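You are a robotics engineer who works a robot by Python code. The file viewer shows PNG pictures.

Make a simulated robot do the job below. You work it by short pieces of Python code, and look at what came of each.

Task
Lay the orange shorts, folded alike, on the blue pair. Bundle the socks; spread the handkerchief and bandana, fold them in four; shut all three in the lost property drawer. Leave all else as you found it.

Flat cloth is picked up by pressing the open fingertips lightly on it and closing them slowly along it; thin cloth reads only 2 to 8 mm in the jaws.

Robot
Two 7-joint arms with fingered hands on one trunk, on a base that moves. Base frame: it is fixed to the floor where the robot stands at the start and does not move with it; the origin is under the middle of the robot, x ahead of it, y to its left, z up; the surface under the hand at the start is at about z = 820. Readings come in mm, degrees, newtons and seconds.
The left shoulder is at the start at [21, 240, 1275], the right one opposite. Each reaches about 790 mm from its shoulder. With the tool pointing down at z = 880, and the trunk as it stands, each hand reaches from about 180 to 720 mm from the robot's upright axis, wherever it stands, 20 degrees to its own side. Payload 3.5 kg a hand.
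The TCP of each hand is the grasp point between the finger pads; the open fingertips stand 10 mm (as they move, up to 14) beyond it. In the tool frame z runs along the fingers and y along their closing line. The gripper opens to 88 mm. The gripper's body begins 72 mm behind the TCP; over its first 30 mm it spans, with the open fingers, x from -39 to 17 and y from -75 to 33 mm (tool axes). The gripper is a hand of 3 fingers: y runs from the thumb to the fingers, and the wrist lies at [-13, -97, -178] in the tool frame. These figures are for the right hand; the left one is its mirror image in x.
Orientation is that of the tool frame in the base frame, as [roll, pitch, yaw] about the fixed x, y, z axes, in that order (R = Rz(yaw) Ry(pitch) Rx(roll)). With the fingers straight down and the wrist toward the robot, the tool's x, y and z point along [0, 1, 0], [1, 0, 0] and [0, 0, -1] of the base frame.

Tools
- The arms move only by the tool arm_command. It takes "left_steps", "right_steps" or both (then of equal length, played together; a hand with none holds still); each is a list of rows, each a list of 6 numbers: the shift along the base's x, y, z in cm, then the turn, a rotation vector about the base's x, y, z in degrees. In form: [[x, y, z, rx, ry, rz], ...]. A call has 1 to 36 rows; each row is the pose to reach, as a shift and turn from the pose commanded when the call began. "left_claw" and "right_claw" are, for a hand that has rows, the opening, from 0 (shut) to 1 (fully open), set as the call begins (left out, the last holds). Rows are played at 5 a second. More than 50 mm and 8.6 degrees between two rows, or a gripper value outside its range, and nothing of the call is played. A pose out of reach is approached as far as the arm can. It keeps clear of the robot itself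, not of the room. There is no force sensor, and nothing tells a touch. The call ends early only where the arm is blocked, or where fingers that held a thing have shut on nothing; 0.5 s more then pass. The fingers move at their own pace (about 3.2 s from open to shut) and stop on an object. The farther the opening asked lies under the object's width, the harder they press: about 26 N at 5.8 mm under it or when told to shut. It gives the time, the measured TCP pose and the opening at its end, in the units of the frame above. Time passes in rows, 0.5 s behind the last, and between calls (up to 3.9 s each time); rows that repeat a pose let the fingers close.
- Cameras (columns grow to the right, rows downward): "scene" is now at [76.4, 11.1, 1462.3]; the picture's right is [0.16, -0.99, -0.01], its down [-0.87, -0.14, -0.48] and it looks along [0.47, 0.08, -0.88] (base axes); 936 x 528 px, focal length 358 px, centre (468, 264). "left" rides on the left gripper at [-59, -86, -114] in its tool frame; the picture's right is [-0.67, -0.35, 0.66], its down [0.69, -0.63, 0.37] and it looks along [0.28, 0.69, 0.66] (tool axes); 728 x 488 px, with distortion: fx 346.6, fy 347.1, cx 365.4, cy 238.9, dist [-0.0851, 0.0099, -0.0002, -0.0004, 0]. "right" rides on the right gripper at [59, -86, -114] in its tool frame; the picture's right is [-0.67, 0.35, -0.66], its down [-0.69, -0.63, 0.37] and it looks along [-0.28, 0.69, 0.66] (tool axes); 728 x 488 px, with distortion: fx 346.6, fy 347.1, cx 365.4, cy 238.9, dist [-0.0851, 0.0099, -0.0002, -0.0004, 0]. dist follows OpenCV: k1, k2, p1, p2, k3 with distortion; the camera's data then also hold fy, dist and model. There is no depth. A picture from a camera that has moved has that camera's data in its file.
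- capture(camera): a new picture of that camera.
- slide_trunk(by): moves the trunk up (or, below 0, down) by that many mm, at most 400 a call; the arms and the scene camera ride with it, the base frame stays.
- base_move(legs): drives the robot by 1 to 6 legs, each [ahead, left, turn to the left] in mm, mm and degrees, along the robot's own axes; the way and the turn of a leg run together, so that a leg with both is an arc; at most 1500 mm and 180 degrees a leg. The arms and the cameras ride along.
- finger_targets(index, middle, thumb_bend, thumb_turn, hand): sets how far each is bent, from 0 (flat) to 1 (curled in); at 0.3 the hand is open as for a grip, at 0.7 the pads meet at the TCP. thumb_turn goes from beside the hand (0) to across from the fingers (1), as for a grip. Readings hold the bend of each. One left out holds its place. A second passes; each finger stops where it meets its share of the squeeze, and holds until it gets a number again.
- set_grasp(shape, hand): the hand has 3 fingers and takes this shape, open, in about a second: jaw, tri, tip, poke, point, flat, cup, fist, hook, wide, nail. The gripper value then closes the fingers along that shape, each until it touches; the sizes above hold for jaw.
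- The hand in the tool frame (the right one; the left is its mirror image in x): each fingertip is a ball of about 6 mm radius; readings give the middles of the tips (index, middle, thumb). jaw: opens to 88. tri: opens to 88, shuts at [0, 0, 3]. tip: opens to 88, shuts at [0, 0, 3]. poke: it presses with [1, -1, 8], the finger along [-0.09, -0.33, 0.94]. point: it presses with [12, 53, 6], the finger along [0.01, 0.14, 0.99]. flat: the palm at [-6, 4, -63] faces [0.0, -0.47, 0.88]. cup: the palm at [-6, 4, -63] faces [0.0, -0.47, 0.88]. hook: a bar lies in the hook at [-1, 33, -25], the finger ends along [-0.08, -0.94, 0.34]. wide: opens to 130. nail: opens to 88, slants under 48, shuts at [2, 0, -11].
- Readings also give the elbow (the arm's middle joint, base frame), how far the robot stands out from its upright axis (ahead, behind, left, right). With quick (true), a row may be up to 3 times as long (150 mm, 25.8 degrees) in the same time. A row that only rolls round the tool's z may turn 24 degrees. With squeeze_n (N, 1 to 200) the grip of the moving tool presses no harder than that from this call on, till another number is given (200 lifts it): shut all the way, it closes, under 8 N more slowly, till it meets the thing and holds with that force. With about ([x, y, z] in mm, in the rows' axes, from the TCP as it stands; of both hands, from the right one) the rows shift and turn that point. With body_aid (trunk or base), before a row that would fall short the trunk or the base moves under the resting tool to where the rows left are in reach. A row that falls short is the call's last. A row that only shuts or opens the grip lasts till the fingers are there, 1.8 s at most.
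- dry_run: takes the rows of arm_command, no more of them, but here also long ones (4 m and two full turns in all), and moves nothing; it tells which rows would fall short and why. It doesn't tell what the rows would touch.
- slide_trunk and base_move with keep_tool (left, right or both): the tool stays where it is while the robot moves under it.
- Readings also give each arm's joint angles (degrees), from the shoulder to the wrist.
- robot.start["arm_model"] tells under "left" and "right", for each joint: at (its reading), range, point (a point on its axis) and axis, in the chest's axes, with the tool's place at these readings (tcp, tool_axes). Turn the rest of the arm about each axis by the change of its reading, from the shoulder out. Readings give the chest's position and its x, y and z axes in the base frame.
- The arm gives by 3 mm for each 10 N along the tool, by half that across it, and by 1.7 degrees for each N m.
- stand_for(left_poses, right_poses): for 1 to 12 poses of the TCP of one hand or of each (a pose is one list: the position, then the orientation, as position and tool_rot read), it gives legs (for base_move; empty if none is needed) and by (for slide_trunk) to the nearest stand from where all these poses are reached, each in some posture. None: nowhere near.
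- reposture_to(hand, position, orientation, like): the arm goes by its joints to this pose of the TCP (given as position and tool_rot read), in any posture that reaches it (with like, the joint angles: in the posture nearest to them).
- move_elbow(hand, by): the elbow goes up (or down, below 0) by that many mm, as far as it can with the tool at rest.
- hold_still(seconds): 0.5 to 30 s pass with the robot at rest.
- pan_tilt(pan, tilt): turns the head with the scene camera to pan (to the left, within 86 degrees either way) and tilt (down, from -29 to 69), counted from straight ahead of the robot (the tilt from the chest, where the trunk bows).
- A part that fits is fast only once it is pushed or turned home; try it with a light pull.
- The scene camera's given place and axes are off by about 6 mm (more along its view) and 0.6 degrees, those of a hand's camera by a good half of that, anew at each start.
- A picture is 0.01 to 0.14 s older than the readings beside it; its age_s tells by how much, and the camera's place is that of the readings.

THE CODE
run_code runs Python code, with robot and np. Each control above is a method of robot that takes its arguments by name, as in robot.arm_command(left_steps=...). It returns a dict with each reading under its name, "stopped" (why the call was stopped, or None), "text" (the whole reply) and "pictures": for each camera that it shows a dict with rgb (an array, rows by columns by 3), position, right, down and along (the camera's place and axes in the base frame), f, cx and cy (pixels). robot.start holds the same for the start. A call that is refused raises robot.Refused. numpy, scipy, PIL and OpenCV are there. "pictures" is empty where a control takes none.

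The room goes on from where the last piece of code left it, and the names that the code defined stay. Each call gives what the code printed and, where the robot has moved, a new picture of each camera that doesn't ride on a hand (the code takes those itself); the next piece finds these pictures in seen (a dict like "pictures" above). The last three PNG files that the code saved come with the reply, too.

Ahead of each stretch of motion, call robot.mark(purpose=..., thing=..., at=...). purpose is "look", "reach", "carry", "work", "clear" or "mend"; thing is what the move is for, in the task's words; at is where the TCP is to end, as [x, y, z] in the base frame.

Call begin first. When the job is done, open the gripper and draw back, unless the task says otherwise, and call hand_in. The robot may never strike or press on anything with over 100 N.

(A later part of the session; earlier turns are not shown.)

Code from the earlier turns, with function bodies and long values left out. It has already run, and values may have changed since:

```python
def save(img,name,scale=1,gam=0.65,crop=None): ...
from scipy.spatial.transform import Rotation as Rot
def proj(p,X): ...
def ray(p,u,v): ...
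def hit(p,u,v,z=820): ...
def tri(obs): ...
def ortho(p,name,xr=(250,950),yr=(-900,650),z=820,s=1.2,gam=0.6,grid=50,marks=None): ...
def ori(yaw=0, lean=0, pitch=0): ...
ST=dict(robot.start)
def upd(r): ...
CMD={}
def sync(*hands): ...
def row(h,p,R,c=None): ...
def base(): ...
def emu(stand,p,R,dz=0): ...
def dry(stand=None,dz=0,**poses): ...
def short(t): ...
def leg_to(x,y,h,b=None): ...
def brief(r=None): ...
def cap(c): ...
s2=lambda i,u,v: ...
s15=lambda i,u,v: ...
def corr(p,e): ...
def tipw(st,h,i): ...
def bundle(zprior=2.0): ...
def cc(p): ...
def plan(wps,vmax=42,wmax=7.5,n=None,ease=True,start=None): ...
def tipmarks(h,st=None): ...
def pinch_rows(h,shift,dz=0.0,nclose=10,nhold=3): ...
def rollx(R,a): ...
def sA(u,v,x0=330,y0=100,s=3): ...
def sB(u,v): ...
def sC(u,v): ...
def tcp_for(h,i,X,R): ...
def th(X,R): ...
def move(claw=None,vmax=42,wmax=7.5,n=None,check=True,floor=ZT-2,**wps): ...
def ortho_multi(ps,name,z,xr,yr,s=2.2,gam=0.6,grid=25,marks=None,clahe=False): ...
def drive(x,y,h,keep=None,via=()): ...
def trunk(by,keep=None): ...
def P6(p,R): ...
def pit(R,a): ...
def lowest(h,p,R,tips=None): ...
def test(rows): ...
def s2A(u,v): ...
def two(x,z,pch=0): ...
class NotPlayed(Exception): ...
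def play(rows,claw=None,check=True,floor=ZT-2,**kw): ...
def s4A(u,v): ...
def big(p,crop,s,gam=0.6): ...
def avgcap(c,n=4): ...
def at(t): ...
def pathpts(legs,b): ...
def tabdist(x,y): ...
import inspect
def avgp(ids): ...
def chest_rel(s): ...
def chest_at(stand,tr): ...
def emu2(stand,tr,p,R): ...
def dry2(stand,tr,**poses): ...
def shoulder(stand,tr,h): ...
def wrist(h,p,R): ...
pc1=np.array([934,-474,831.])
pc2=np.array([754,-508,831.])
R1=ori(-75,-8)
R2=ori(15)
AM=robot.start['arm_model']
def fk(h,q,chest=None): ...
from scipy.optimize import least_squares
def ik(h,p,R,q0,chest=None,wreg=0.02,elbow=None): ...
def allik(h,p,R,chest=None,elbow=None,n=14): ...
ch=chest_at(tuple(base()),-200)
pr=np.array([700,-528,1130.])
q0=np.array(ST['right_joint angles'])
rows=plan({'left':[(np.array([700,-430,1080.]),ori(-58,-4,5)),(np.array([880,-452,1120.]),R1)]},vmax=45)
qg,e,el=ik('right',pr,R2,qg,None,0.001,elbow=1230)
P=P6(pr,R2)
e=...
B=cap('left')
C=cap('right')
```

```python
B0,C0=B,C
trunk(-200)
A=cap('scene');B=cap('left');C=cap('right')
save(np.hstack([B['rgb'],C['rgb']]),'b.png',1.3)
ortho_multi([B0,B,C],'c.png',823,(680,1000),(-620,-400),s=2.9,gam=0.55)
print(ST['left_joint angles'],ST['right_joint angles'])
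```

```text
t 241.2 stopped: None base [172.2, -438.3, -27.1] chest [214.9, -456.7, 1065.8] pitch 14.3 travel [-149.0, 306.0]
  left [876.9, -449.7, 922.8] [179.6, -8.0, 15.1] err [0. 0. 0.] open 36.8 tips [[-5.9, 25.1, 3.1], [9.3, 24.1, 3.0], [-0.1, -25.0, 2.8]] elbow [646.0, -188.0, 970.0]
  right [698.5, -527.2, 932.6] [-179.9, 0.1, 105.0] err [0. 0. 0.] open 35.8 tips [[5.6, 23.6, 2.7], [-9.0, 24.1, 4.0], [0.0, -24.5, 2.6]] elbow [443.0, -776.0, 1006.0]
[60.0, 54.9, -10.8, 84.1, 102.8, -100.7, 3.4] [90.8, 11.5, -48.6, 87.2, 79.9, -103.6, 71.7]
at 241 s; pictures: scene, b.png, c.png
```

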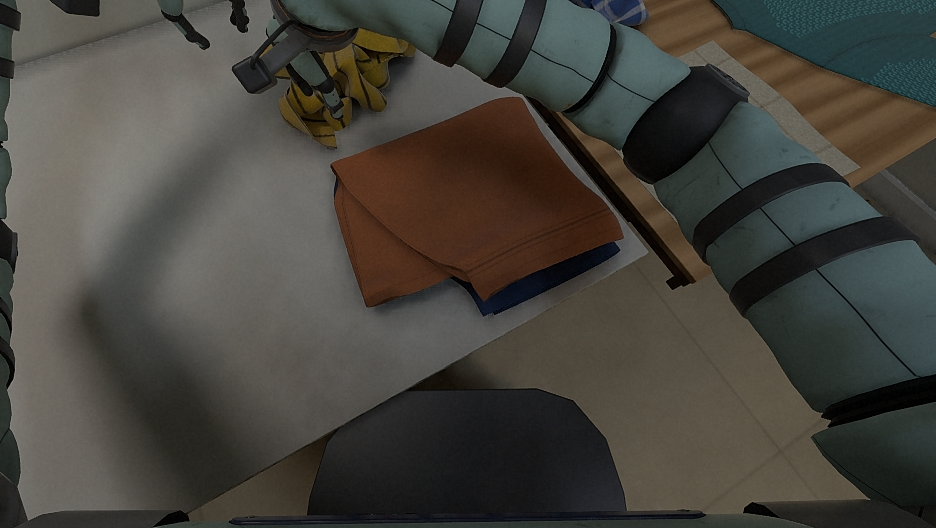

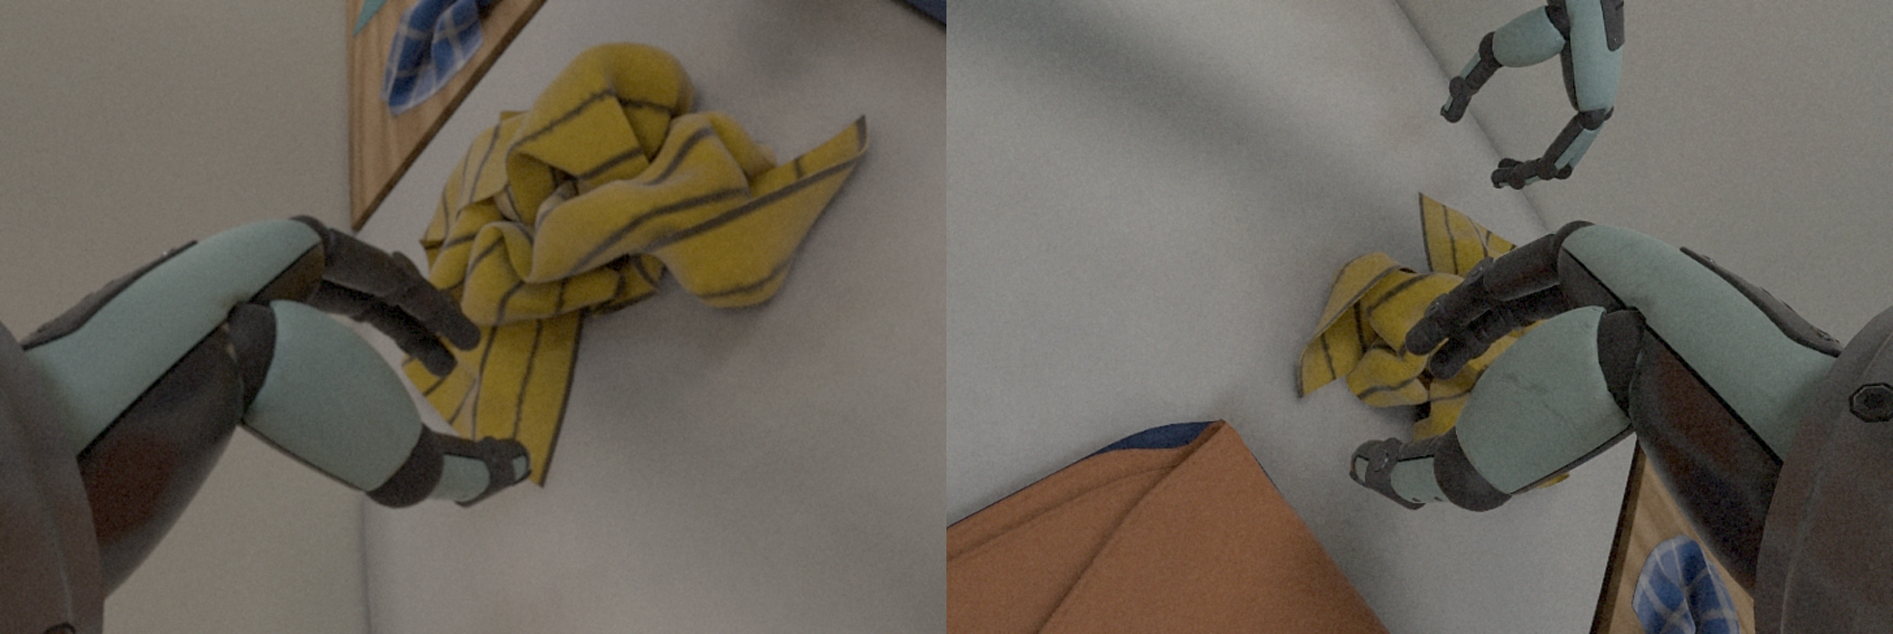

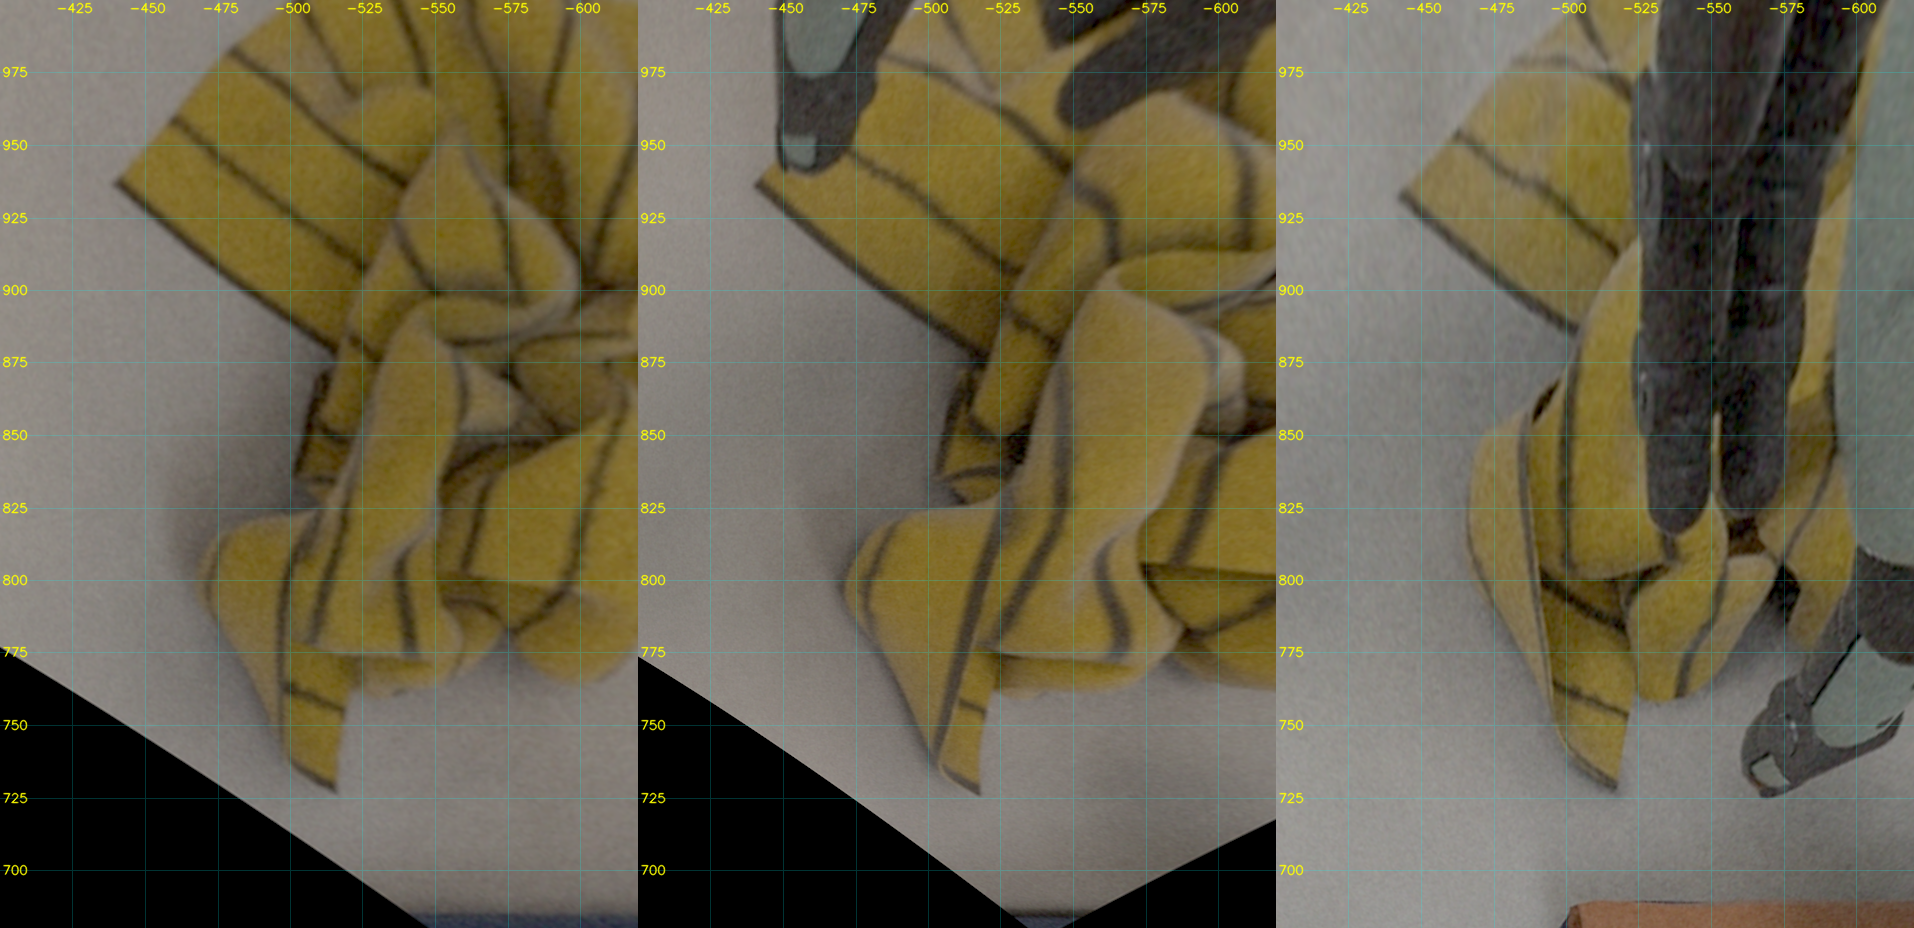

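```python
R1=ori(-77,-4); R2=ori(35)
pc1=np.array([941,-474,830.2]); pc2=np.array([741.5,-514,830.2])
print(np.round([pc1+R1.apply(t) for t in ST['left_fingertips']],1),np.round([pc2+R2.apply(t) for t in ST['right_fingertips']],1))
rows=plan({'left':[(np.array([930,-468,880.]),R1),(pc1+[0,0,14],R1)],'right':[(np.array([738,-516,892.]),ori(30)),(pc2+[0,0,14],R2)]},vmax=25)
print(dry(**rows), dry(left=[(pc1,R1)],right=[(pc2,R2)]))
play(rows)
B=cap('left');C=cap('right')
save(np.hstack([B['rgb'],C['rgb']]),'b.png',1.3)
mk=[t-[0,0,14] for t in tipmarks('left')+tipmarks('right')]; print(np.round(mk,1))
ortho_multi([B,C],'c.png',823,(680,1000),(-600,-400),s=3.2,gam=0.55,marks=[np.r_[m[:2],823] for m in mk])
```

```text
[[ 941.1 -499.7  826.7]
 [ 955.7 -495.3  827.9]
 [ 935.5 -449.6  827.4]] [[ 757.6 -495.9  827.5]
 [ 766.4 -507.5  826.2]
 [ 721.4 -528.1  827.6]]
every row is in reach every row is in reach
t 243.5 stopped: None base [172.2, -438.3, -27.2] chest [216.3, -457.3, 1065.7] pitch 14.4 travel [-149.0, 306.0]
  left [942.2, -476.1, 841.4] [-179.9, -3.8, 13.0] err [ 1.2 -2.1 -2.8] open 36.8 tips [[-5.9, 25.1, 3.1], [9.3, 24.1, 3.0], [-0.1, -25.0, 2.8]] elbow [659.0, -264.0, 970.0]
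  right [742.9, -514.8, 842.0] [-179.7, -0.2, 124.8] err [ 1.4 -0.8 -2.2] open 35.8 tips [[5.6, 23.6, 2.7], [-9.0, 24.1, 4.0], [0.0, -24.5, 2.6]] elbow [439.0, -745.0, 966.0]
[[ 942.3 -501.8  823.9]
 [ 956.9 -497.4  825. ]
 [ 936.7 -451.7  824.6]
 [ 759.1 -496.7  825.2]
 [ 767.8 -508.4  823.8]
 [ 722.8 -528.8  825.5]]
at 243 s; pictures: scene, b.png, c.png
```

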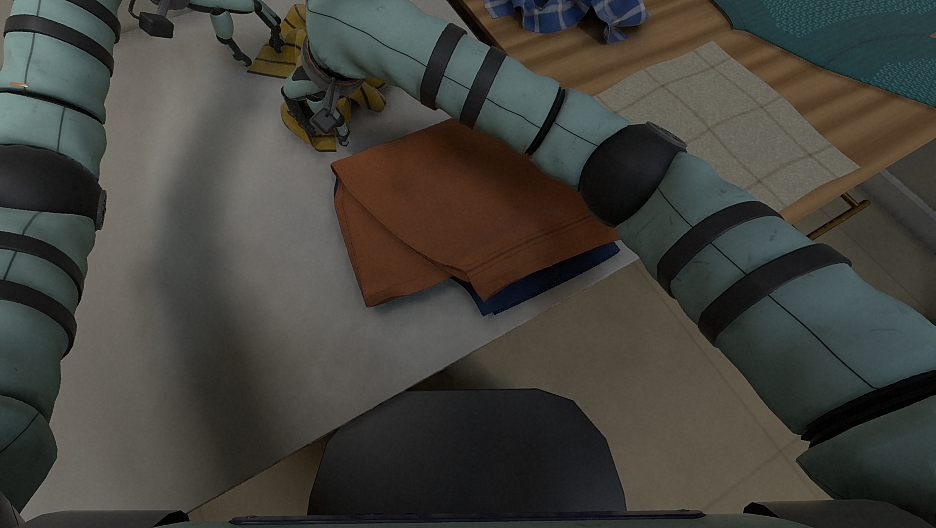

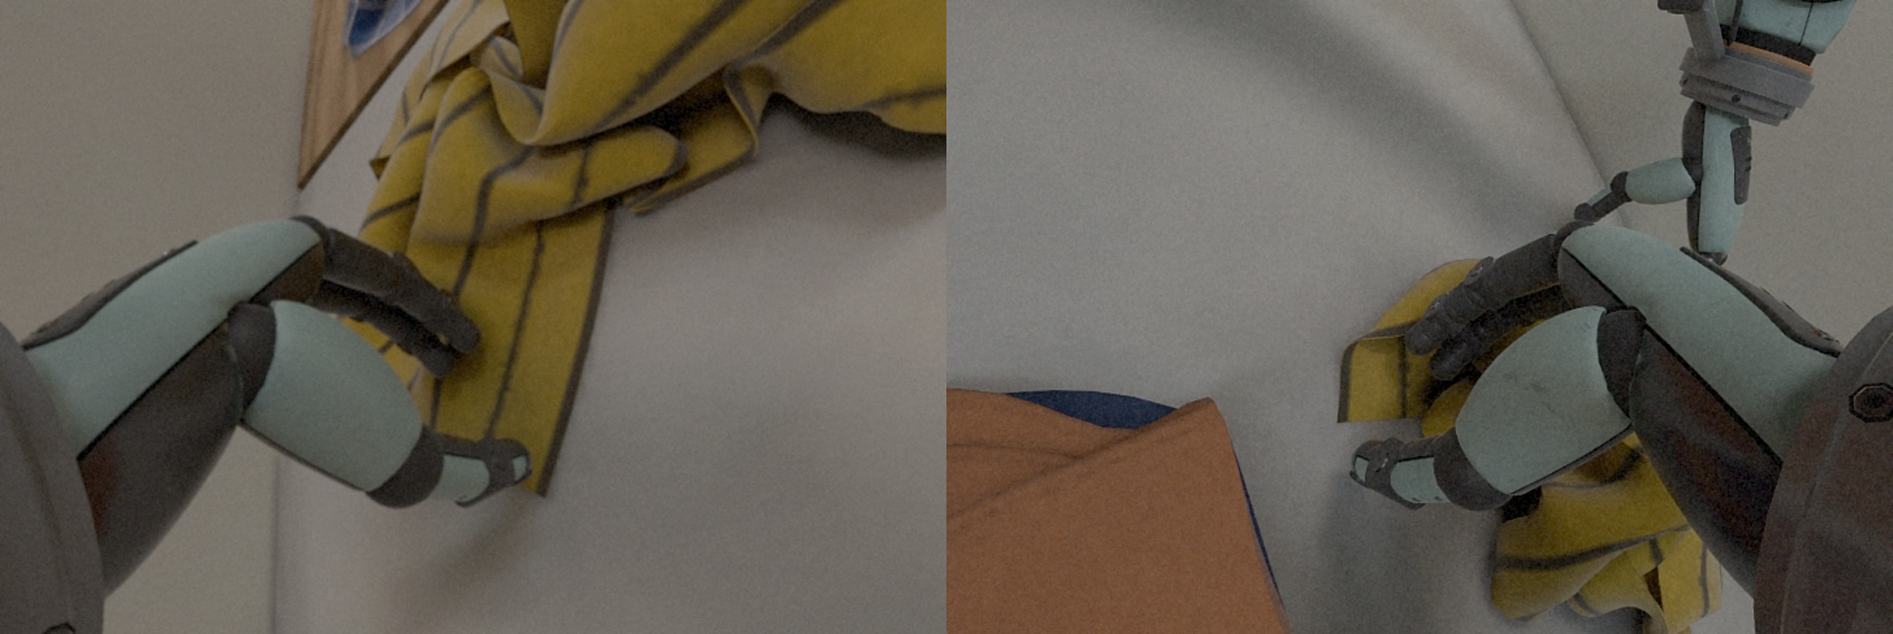

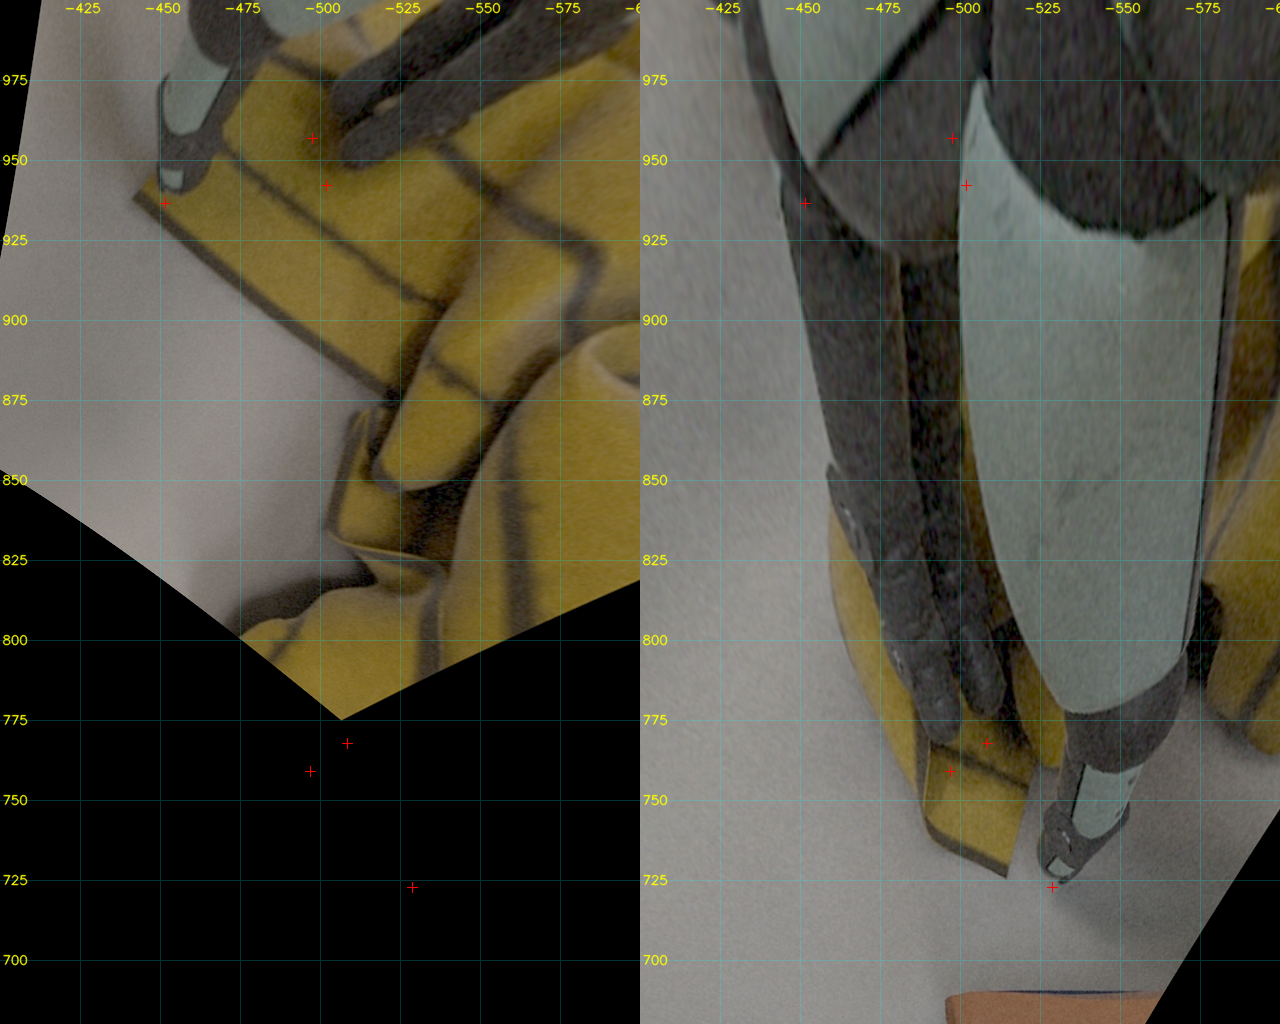

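```python
pc1=np.array([940.5,-473,832.0]); pc2=np.array([740.5,-511,831.8])
move(left=[(pc1,R1)],right=[(pc2,R2)],vmax=8)
print(np.round(tipmarks('left')+tipmarks('right'),1))
rows={'left':pinch_rows('left',8,-0.5,8,3),'right':pinch_rows('right',10,-0.5,8,3)}
play(rows,claw={'left':0,'right':0})
B=cap('left');C=cap('right')
save(np.hstack([B['rgb'],C['rgb']]),'b.png',1.3)
```

```text
t 244.2 stopped: None base [172.3, -438.3, -27.2] chest [215.3, -457.2, 1065.9] pitch 14.3 travel [-149.0, 306.0]
  left [940.8, -474.8, 830.9] [180.0, -3.9, 13.0] err [ 0.3 -1.8 -1.1] open 37.0 tips [[-5.5, 23.7, 3.1], [9.3, 24.1, 3.0], [-0.1, -25.0, 2.8]] elbow [657.0, -263.0, 965.0]
  right [741.5, -512.1, 830.6] [-179.8, -0.1, 124.8] err [ 1.  -1.1 -1.2] open 35.8 tips [[5.6, 23.6, 2.7], [-9.1, 23.5, 2.7], [0.0, -24.5, 2.6]] elbow [437.0, -743.0, 959.0]
[[ 941.  -499.1  827.4]
 [ 955.5 -496.1  828.5]
 [ 935.3 -450.4  828.1]
 [ 757.7 -494.   827.8]
 [ 766.  -506.2  827.8]
 [ 721.4 -526.1  828.1]]
t 247.7 stopped: None base [172.2, -438.3, -27.1] chest [215.2, -457.1, 1065.7] pitch 14.3 travel [-149.0, 306.0]
  left [943.1, -482.6, 831.6] [-179.9, -3.9, 13.0] err [ 0.8 -1.8  0.1] open 0.0 tips [[-5.2, 4.7, 4.2], [10.0, -0.4, 4.3], [-1.5, -7.3, 3.0]] elbow [659.0, -271.0, 969.0]
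  right [750.2, -506.4, 828.9] [-179.9, -0.2, 124.8] err [ 1.5 -1.1 -2.4] open 0.0 tips [[6.1, -3.0, 1.8], [-8.2, -8.3, -0.6], [-2.7, 5.7, 0.9]] elbow [440.0, -732.0, 964.0]
at 248 s; pictures: scene, b.png
```

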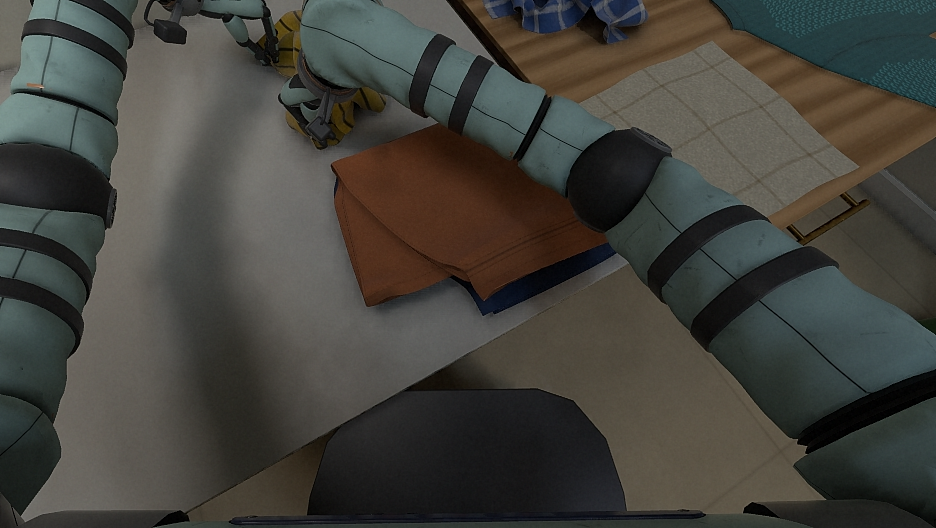

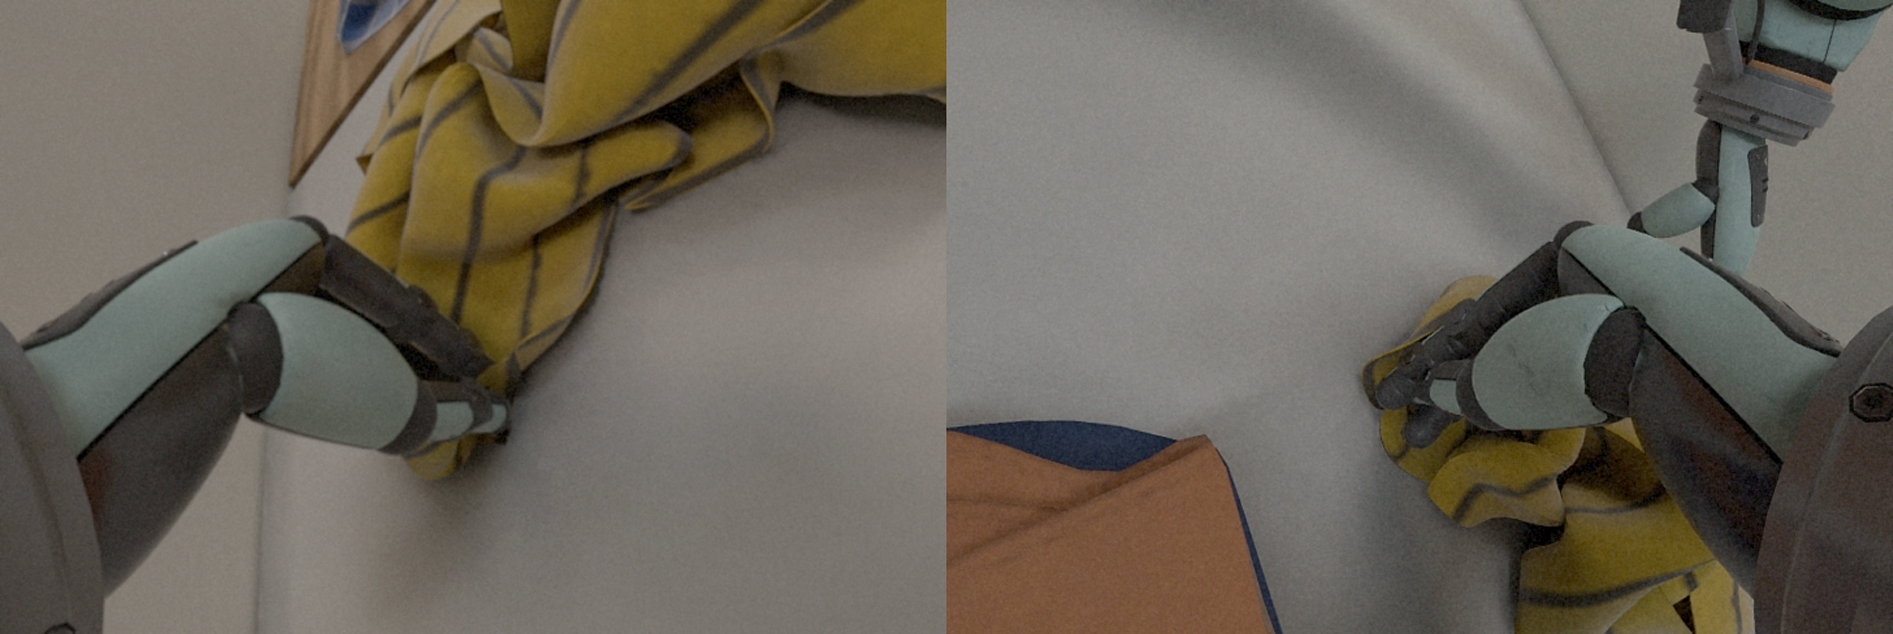

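```python
l0,_=CMD['left']; r0,_=CMD['right']
robot.mark(purpose='work',thing='spread the bandana',at=[700,-100,1100])
move(left=[(l0+[-4,6,50],R1)],right=[(r0+[2,4,50],R2)],vmax=18)
B=cap('left');C=cap('right');A=cap('scene')
save(np.hstack([B['rgb'],C['rgb']]),'b.png',1.3)
save(A['rgb'],'a.png',4,crop=(150,0,450,200))
```

```text
t 249.0 stopped: None base [172.2, -438.3, -27.1] chest [216.4, -457.3, 1065.6] pitch 14.4 travel [-149.0, 306.0]
  left [938.9, -477.1, 878.6] [-179.9, -3.8, 13.0] err [ 0.6 -2.3 -2.9] open 0.0 tips [[-5.2, 4.7, 4.2], [9.5, -2.8, 3.1], [-1.9, -7.1, 3.5]] elbow [664.0, -261.0, 985.0]
  right [752.9, -502.3, 878.3] [-179.9, -0.2, 124.8] err [ 2.2 -1.  -3. ] open 0.0 tips [[6.1, 1.9, 3.0], [-9.0, -6.6, -0.6], [-0.5, 5.1, -0.3]] elbow [449.0, -730.0, 991.0]
at 250 s; pictures: scene, b.png, a.png
```

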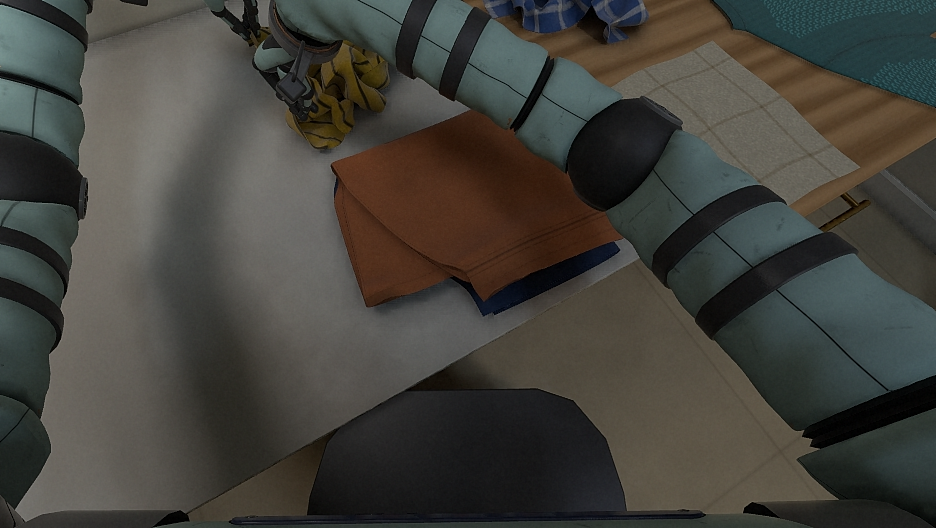

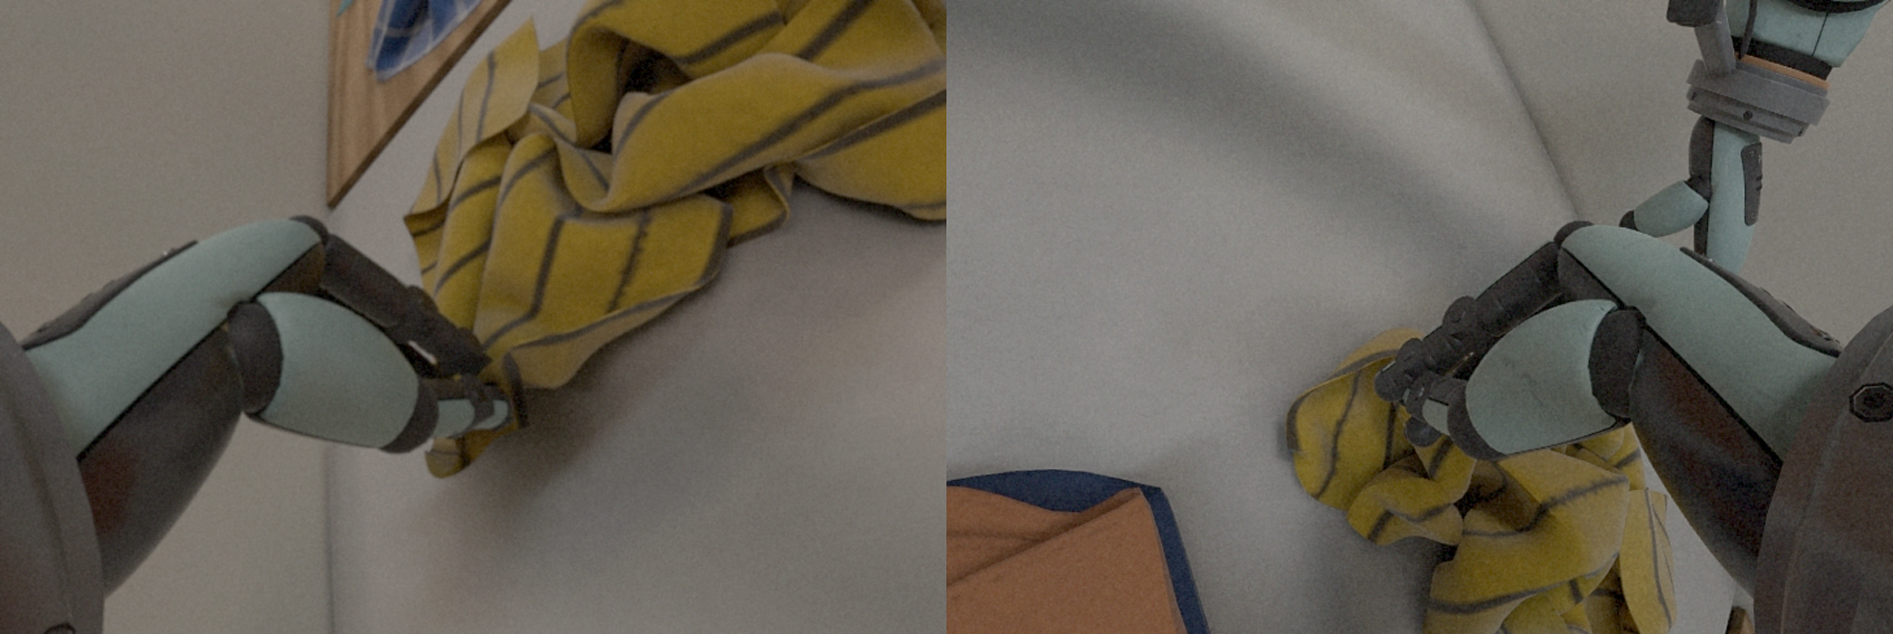

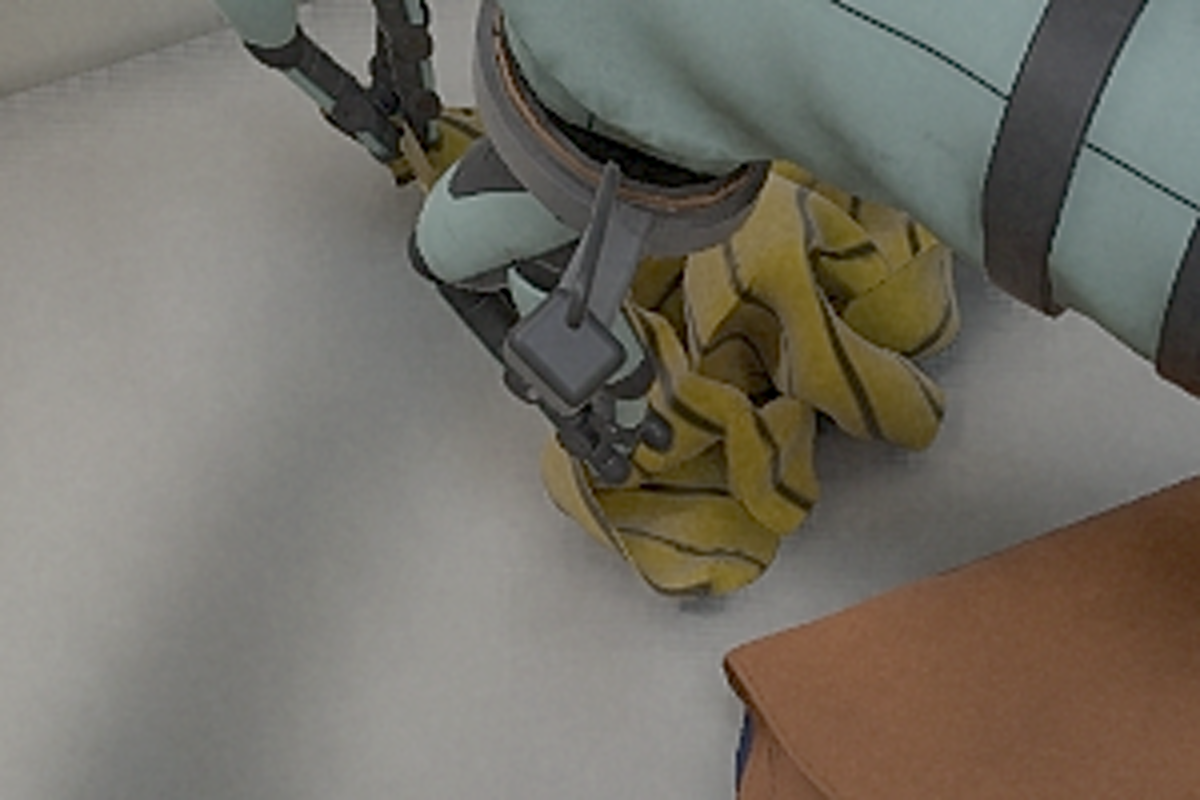

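```python
Cv=avgcap('right',4) if 'n' in inspect.signature(avgcap).parameters else C
ortho_multi([A,C],'c.png',826,(690,840),(-590,-450),s=6,gam=0.5)
save(Cv['rgb'],'b.png',6,gam=0.5,crop=(240,230,440,440))
```

```text
at 250 s; pictures: c.png, b.png
```

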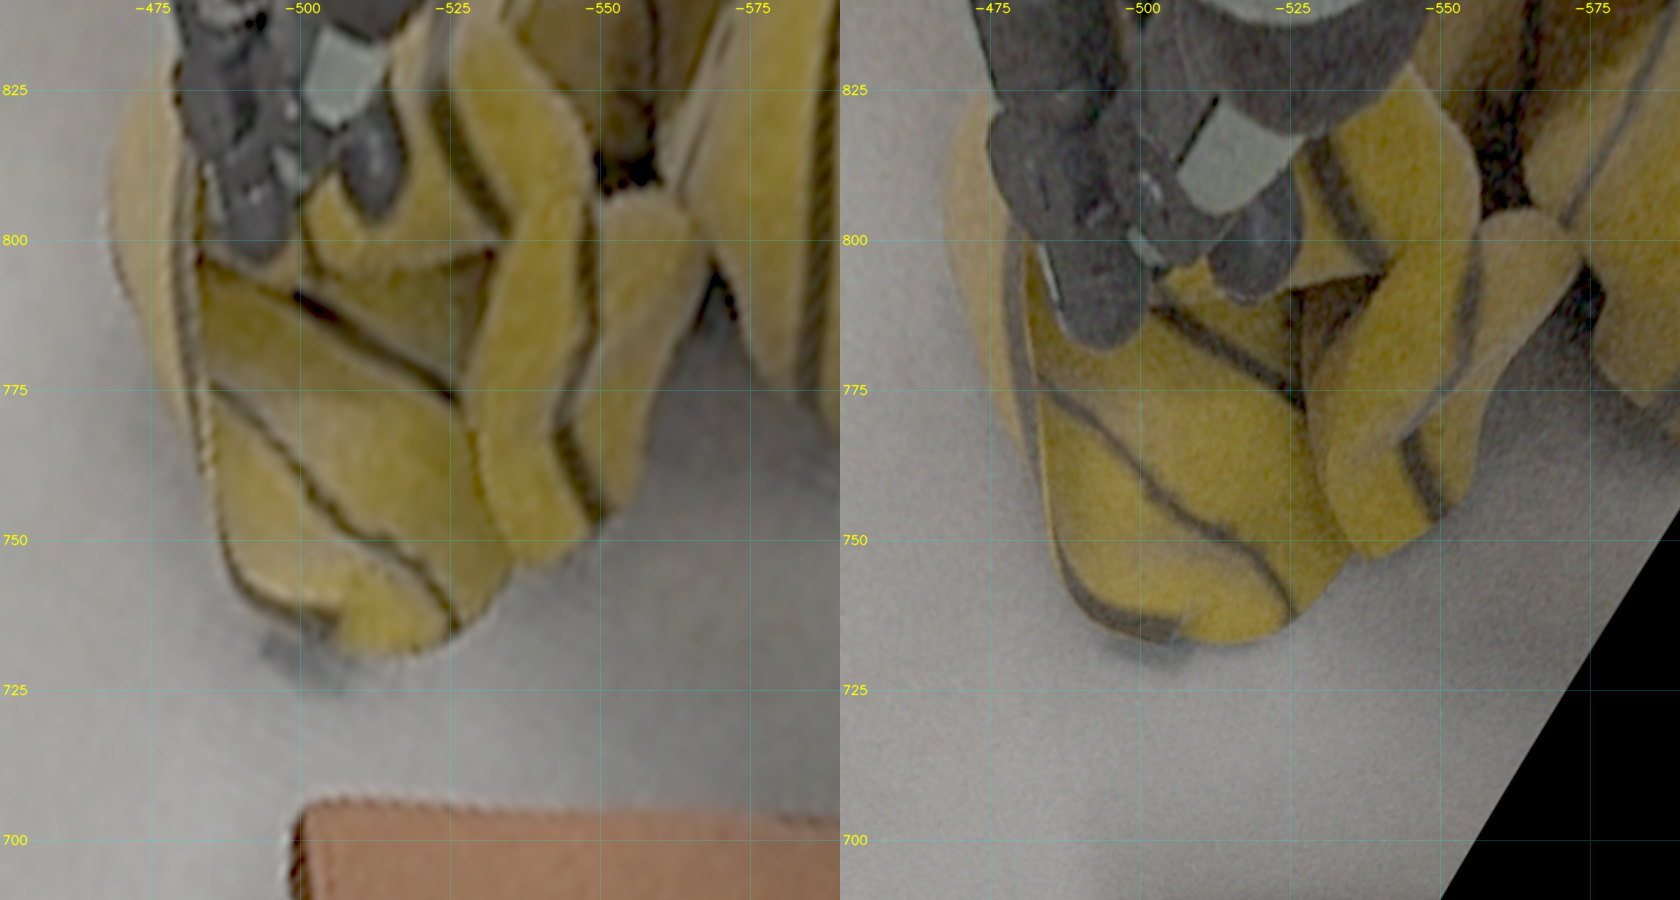

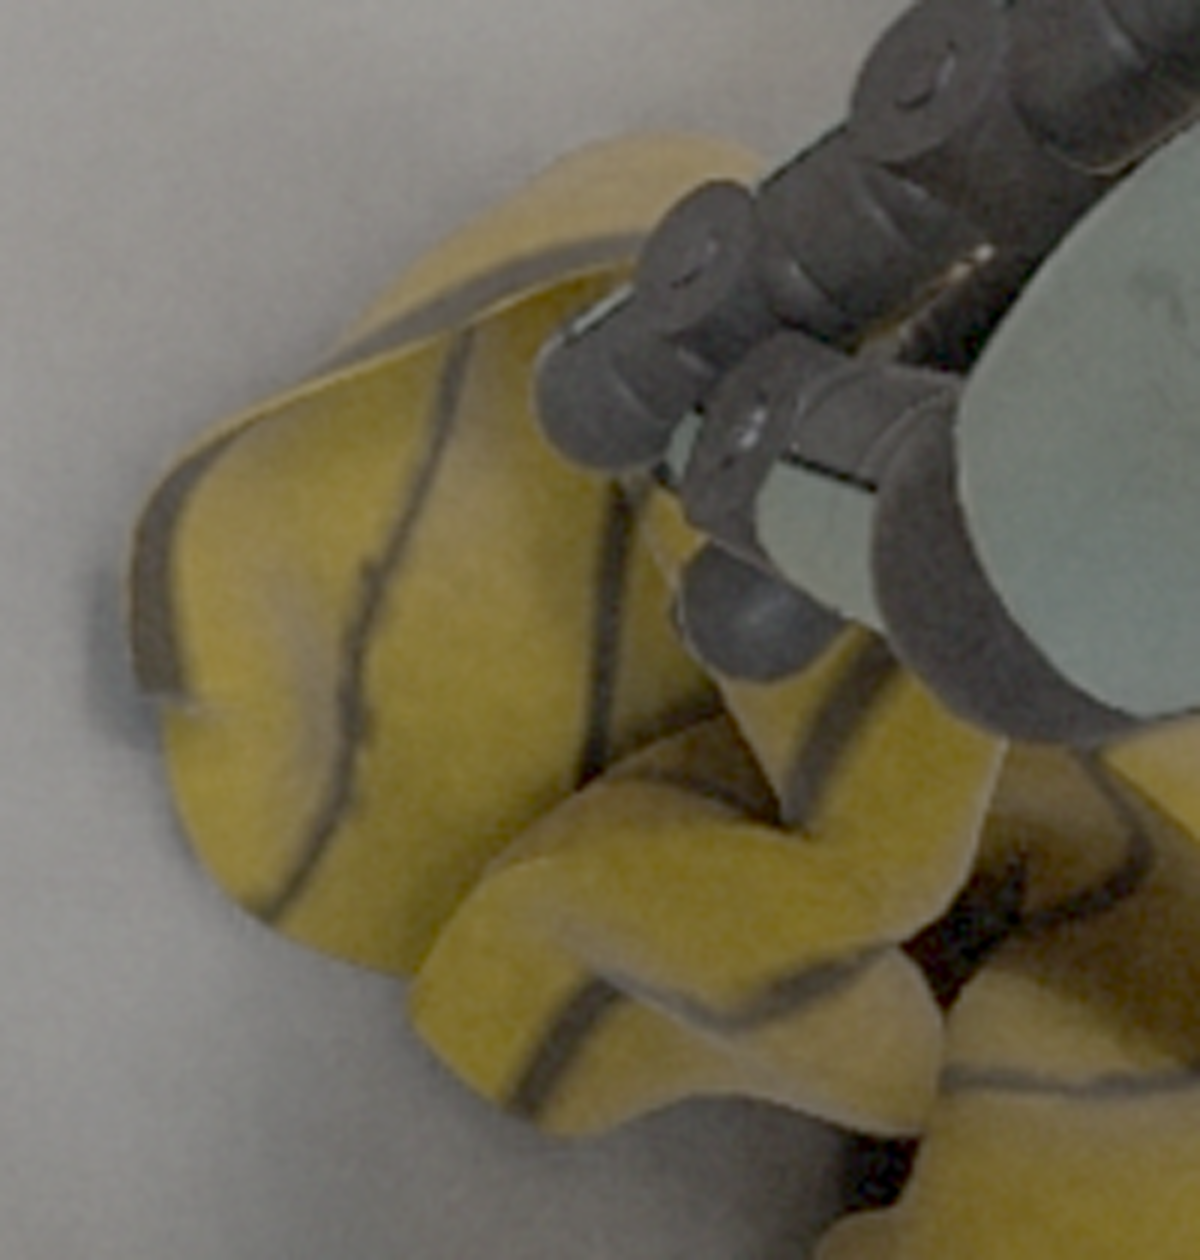

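```python
robot.mark(purpose='mend',thing='bandana corner, second pinch',at=[758,-506,831])
R2=ori(10); pc2=np.array([757.,-506,831.6])
r0,Rr=CMD['right']
rows=plan({'right':[(np.array([754,-504,868.]),ori(18)),(pc2+[0,0,24],R2)]},n=7)
play(rows,claw={'right':0.37})
print(ST['right_fingertips'])
move(right=[(pc2,R2)],vmax=12)
print(np.round(tipmarks('right'),1))
C1=cap('right')
save(C1['rgb'],'b.png',4,gam=0.5,crop=(220,200,480,440))
```

```text
t 252.2 stopped: None base [172.2, -438.3, -27.1] chest [216.3, -457.2, 1065.6] pitch 14.4 travel [-149.0, 306.0]
  left [938.7, -476.8, 878.5] [-179.9, -3.8, 13.0] err [ 0.4 -2.  -3. ] open 0.0 tips [[-5.2, 4.7, 4.2], [9.5, -2.8, 3.1], [-1.9, -7.1, 3.5]] elbow [664.0, -261.0, 984.0]
  right [758.8, -506.8, 852.5] [-180.0, 0.0, 99.9] err [ 1.8 -0.8 -3.1] open 31.5 tips [[5.2, 21.5, 3.2], [-9.7, 22.2, 3.6], [0.7, -22.8, 3.1]] elbow [447.0, -720.0, 979.0]
[[5.2, 21.5, 3.2], [-9.7, 22.2, 3.6], [0.7, -22.8, 3.1]]
t 253.2 stopped: None base [172.2, -438.3, -27.2] chest [215.5, -457.1, 1065.8] pitch 14.3 travel [-149.0, 306.0]
  left [938.3, -476.6, 878.8] [-179.9, -3.9, 13.0] err [ 0.  -1.8 -2.7] open 0.0 tips [[-5.2, 4.7, 4.2], [9.5, -2.8, 3.1], [-1.9, -7.1, 3.5]] elbow [664.0, -261.0, 984.0]
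  right [758.3, -507.1, 831.0] [179.9, 0.0, 99.9] err [ 1.3 -1.1 -0.6] open 31.6 tips [[5.2, 21.5, 3.2], [-9.3, 21.4, 3.1], [0.7, -22.8, 3.1]] elbow [443.0, -719.0, 969.0]
[[ 778.6 -498.3  827.8]
 [ 781.  -512.6  827.9]
 [ 735.7 -510.3  827.9]]
at 253 s; pictures: scene, b.png
```

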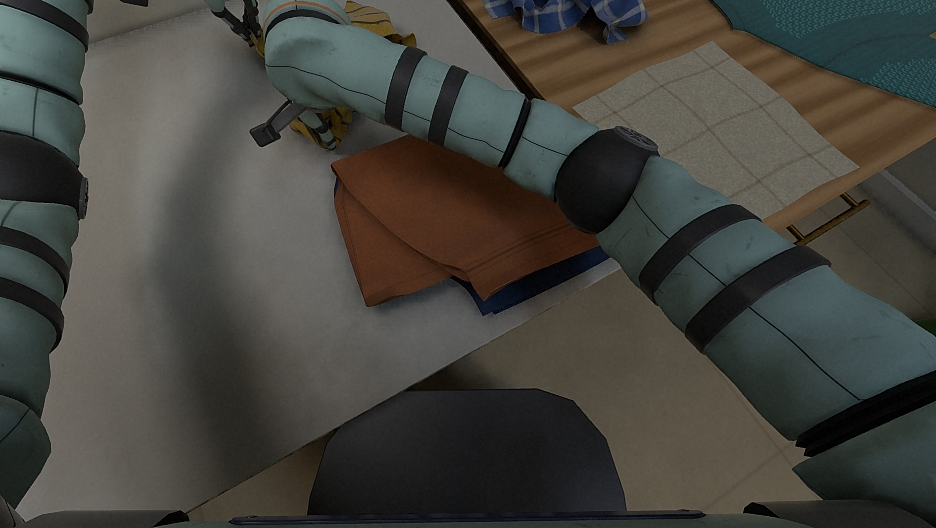

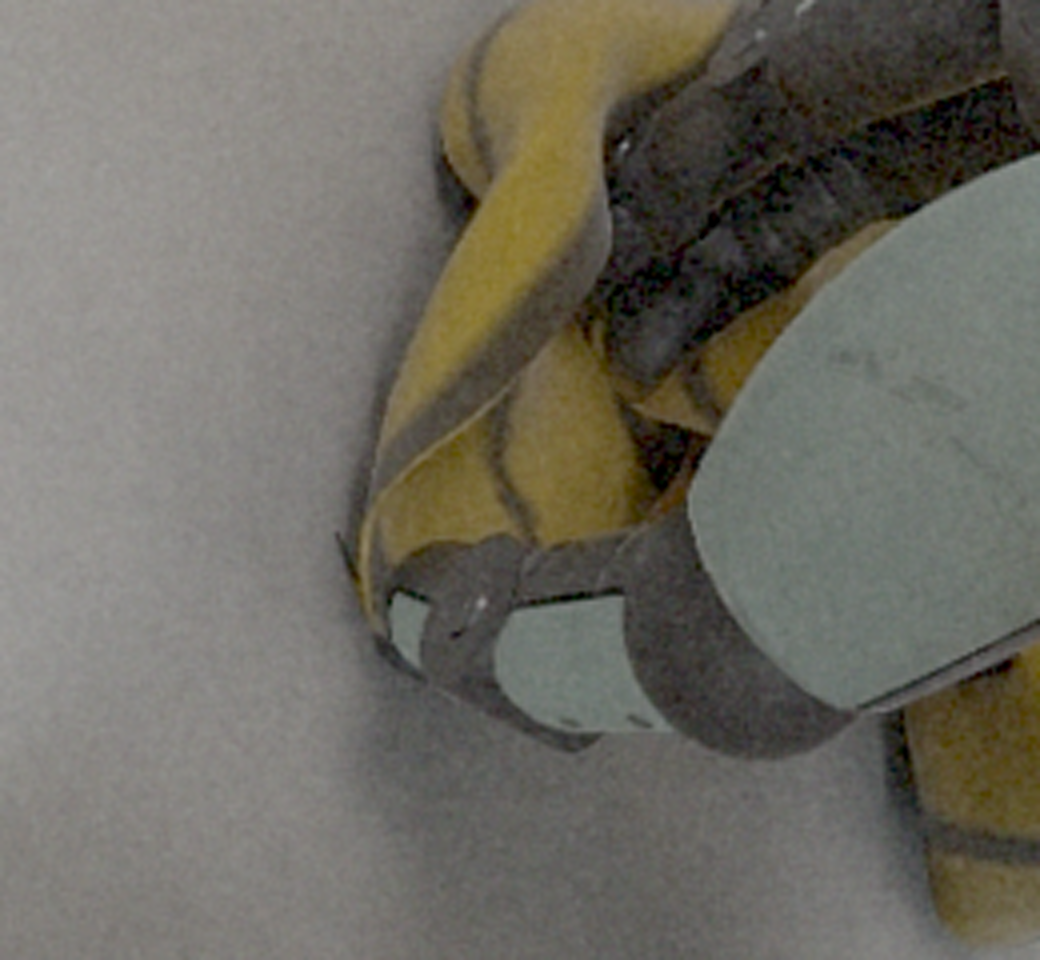

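```python
play({'right':pinch_rows('right',4,-0.3,8,3)},claw={'right':0})
print(ST['right_fingertips'])
r0,_=CMD['right']
move(right=[(r0+[2,8,55],R2)],vmax=18)
B=cap('left');C=cap('right');A=cap('scene')
save(np.hstack([B['rgb'],C['rgb']]),'b.png',1.3)
save(C['rgb'],'c.png',4,gam=0.5,crop=(220,200,480,440))
```

```text
t 257.5 stopped: None base [172.2, -438.3, -27.1] chest [215.9, -457.1, 1065.7] pitch 14.4 travel [-149.0, 306.0]
  left [938.5, -476.7, 878.7] [-179.9, -3.8, 13.0] err [ 0.2 -1.9 -2.8] open 0.0 tips [[-5.2, 4.7, 4.2], [9.5, -2.8, 3.1], [-1.9, -7.1, 3.5]] elbow [664.0, -261.0, 984.0]
  right [762.1, -506.0, 829.8] [-180.0, 0.0, 99.9] err [ 1.2 -0.7 -1.5] open 0.0 tips [[6.1, -0.8, 1.6], [-8.9, -1.0, 2.7], [-1.3, 3.2, 2.3]] elbow [444.0, -715.0, 971.0]
[[6.1, -0.8, 1.6], [-8.9, -1.0, 2.7], [-1.3, 3.2, 2.3]]
t 259.0 stopped: None base [172.2, -438.3, -27.2] chest [216.4, -457.1, 1065.6] pitch 14.4 travel [-149.0, 306.0]
  left [938.7, -476.8, 878.6] [-179.9, -3.8, 13.0] err [ 0.4 -2.  -2.9] open 0.0 tips [[-5.2, 4.7, 4.2], [9.5, -2.8, 3.1], [-1.9, -7.1, 3.5]] elbow [664.0, -261.0, 984.0]
  right [764.7, -498.1, 883.8] [-180.0, 0.0, 99.9] err [ 1.8 -0.8 -2.5] open 0.0 tips [[4.8, 0.6, 3.4], [-8.8, 0.9, 2.6], [-1.6, 0.9, 0.9]] elbow [453.0, -708.0, 999.0]
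at 260 s; pictures: scene, b.png, c.png
```

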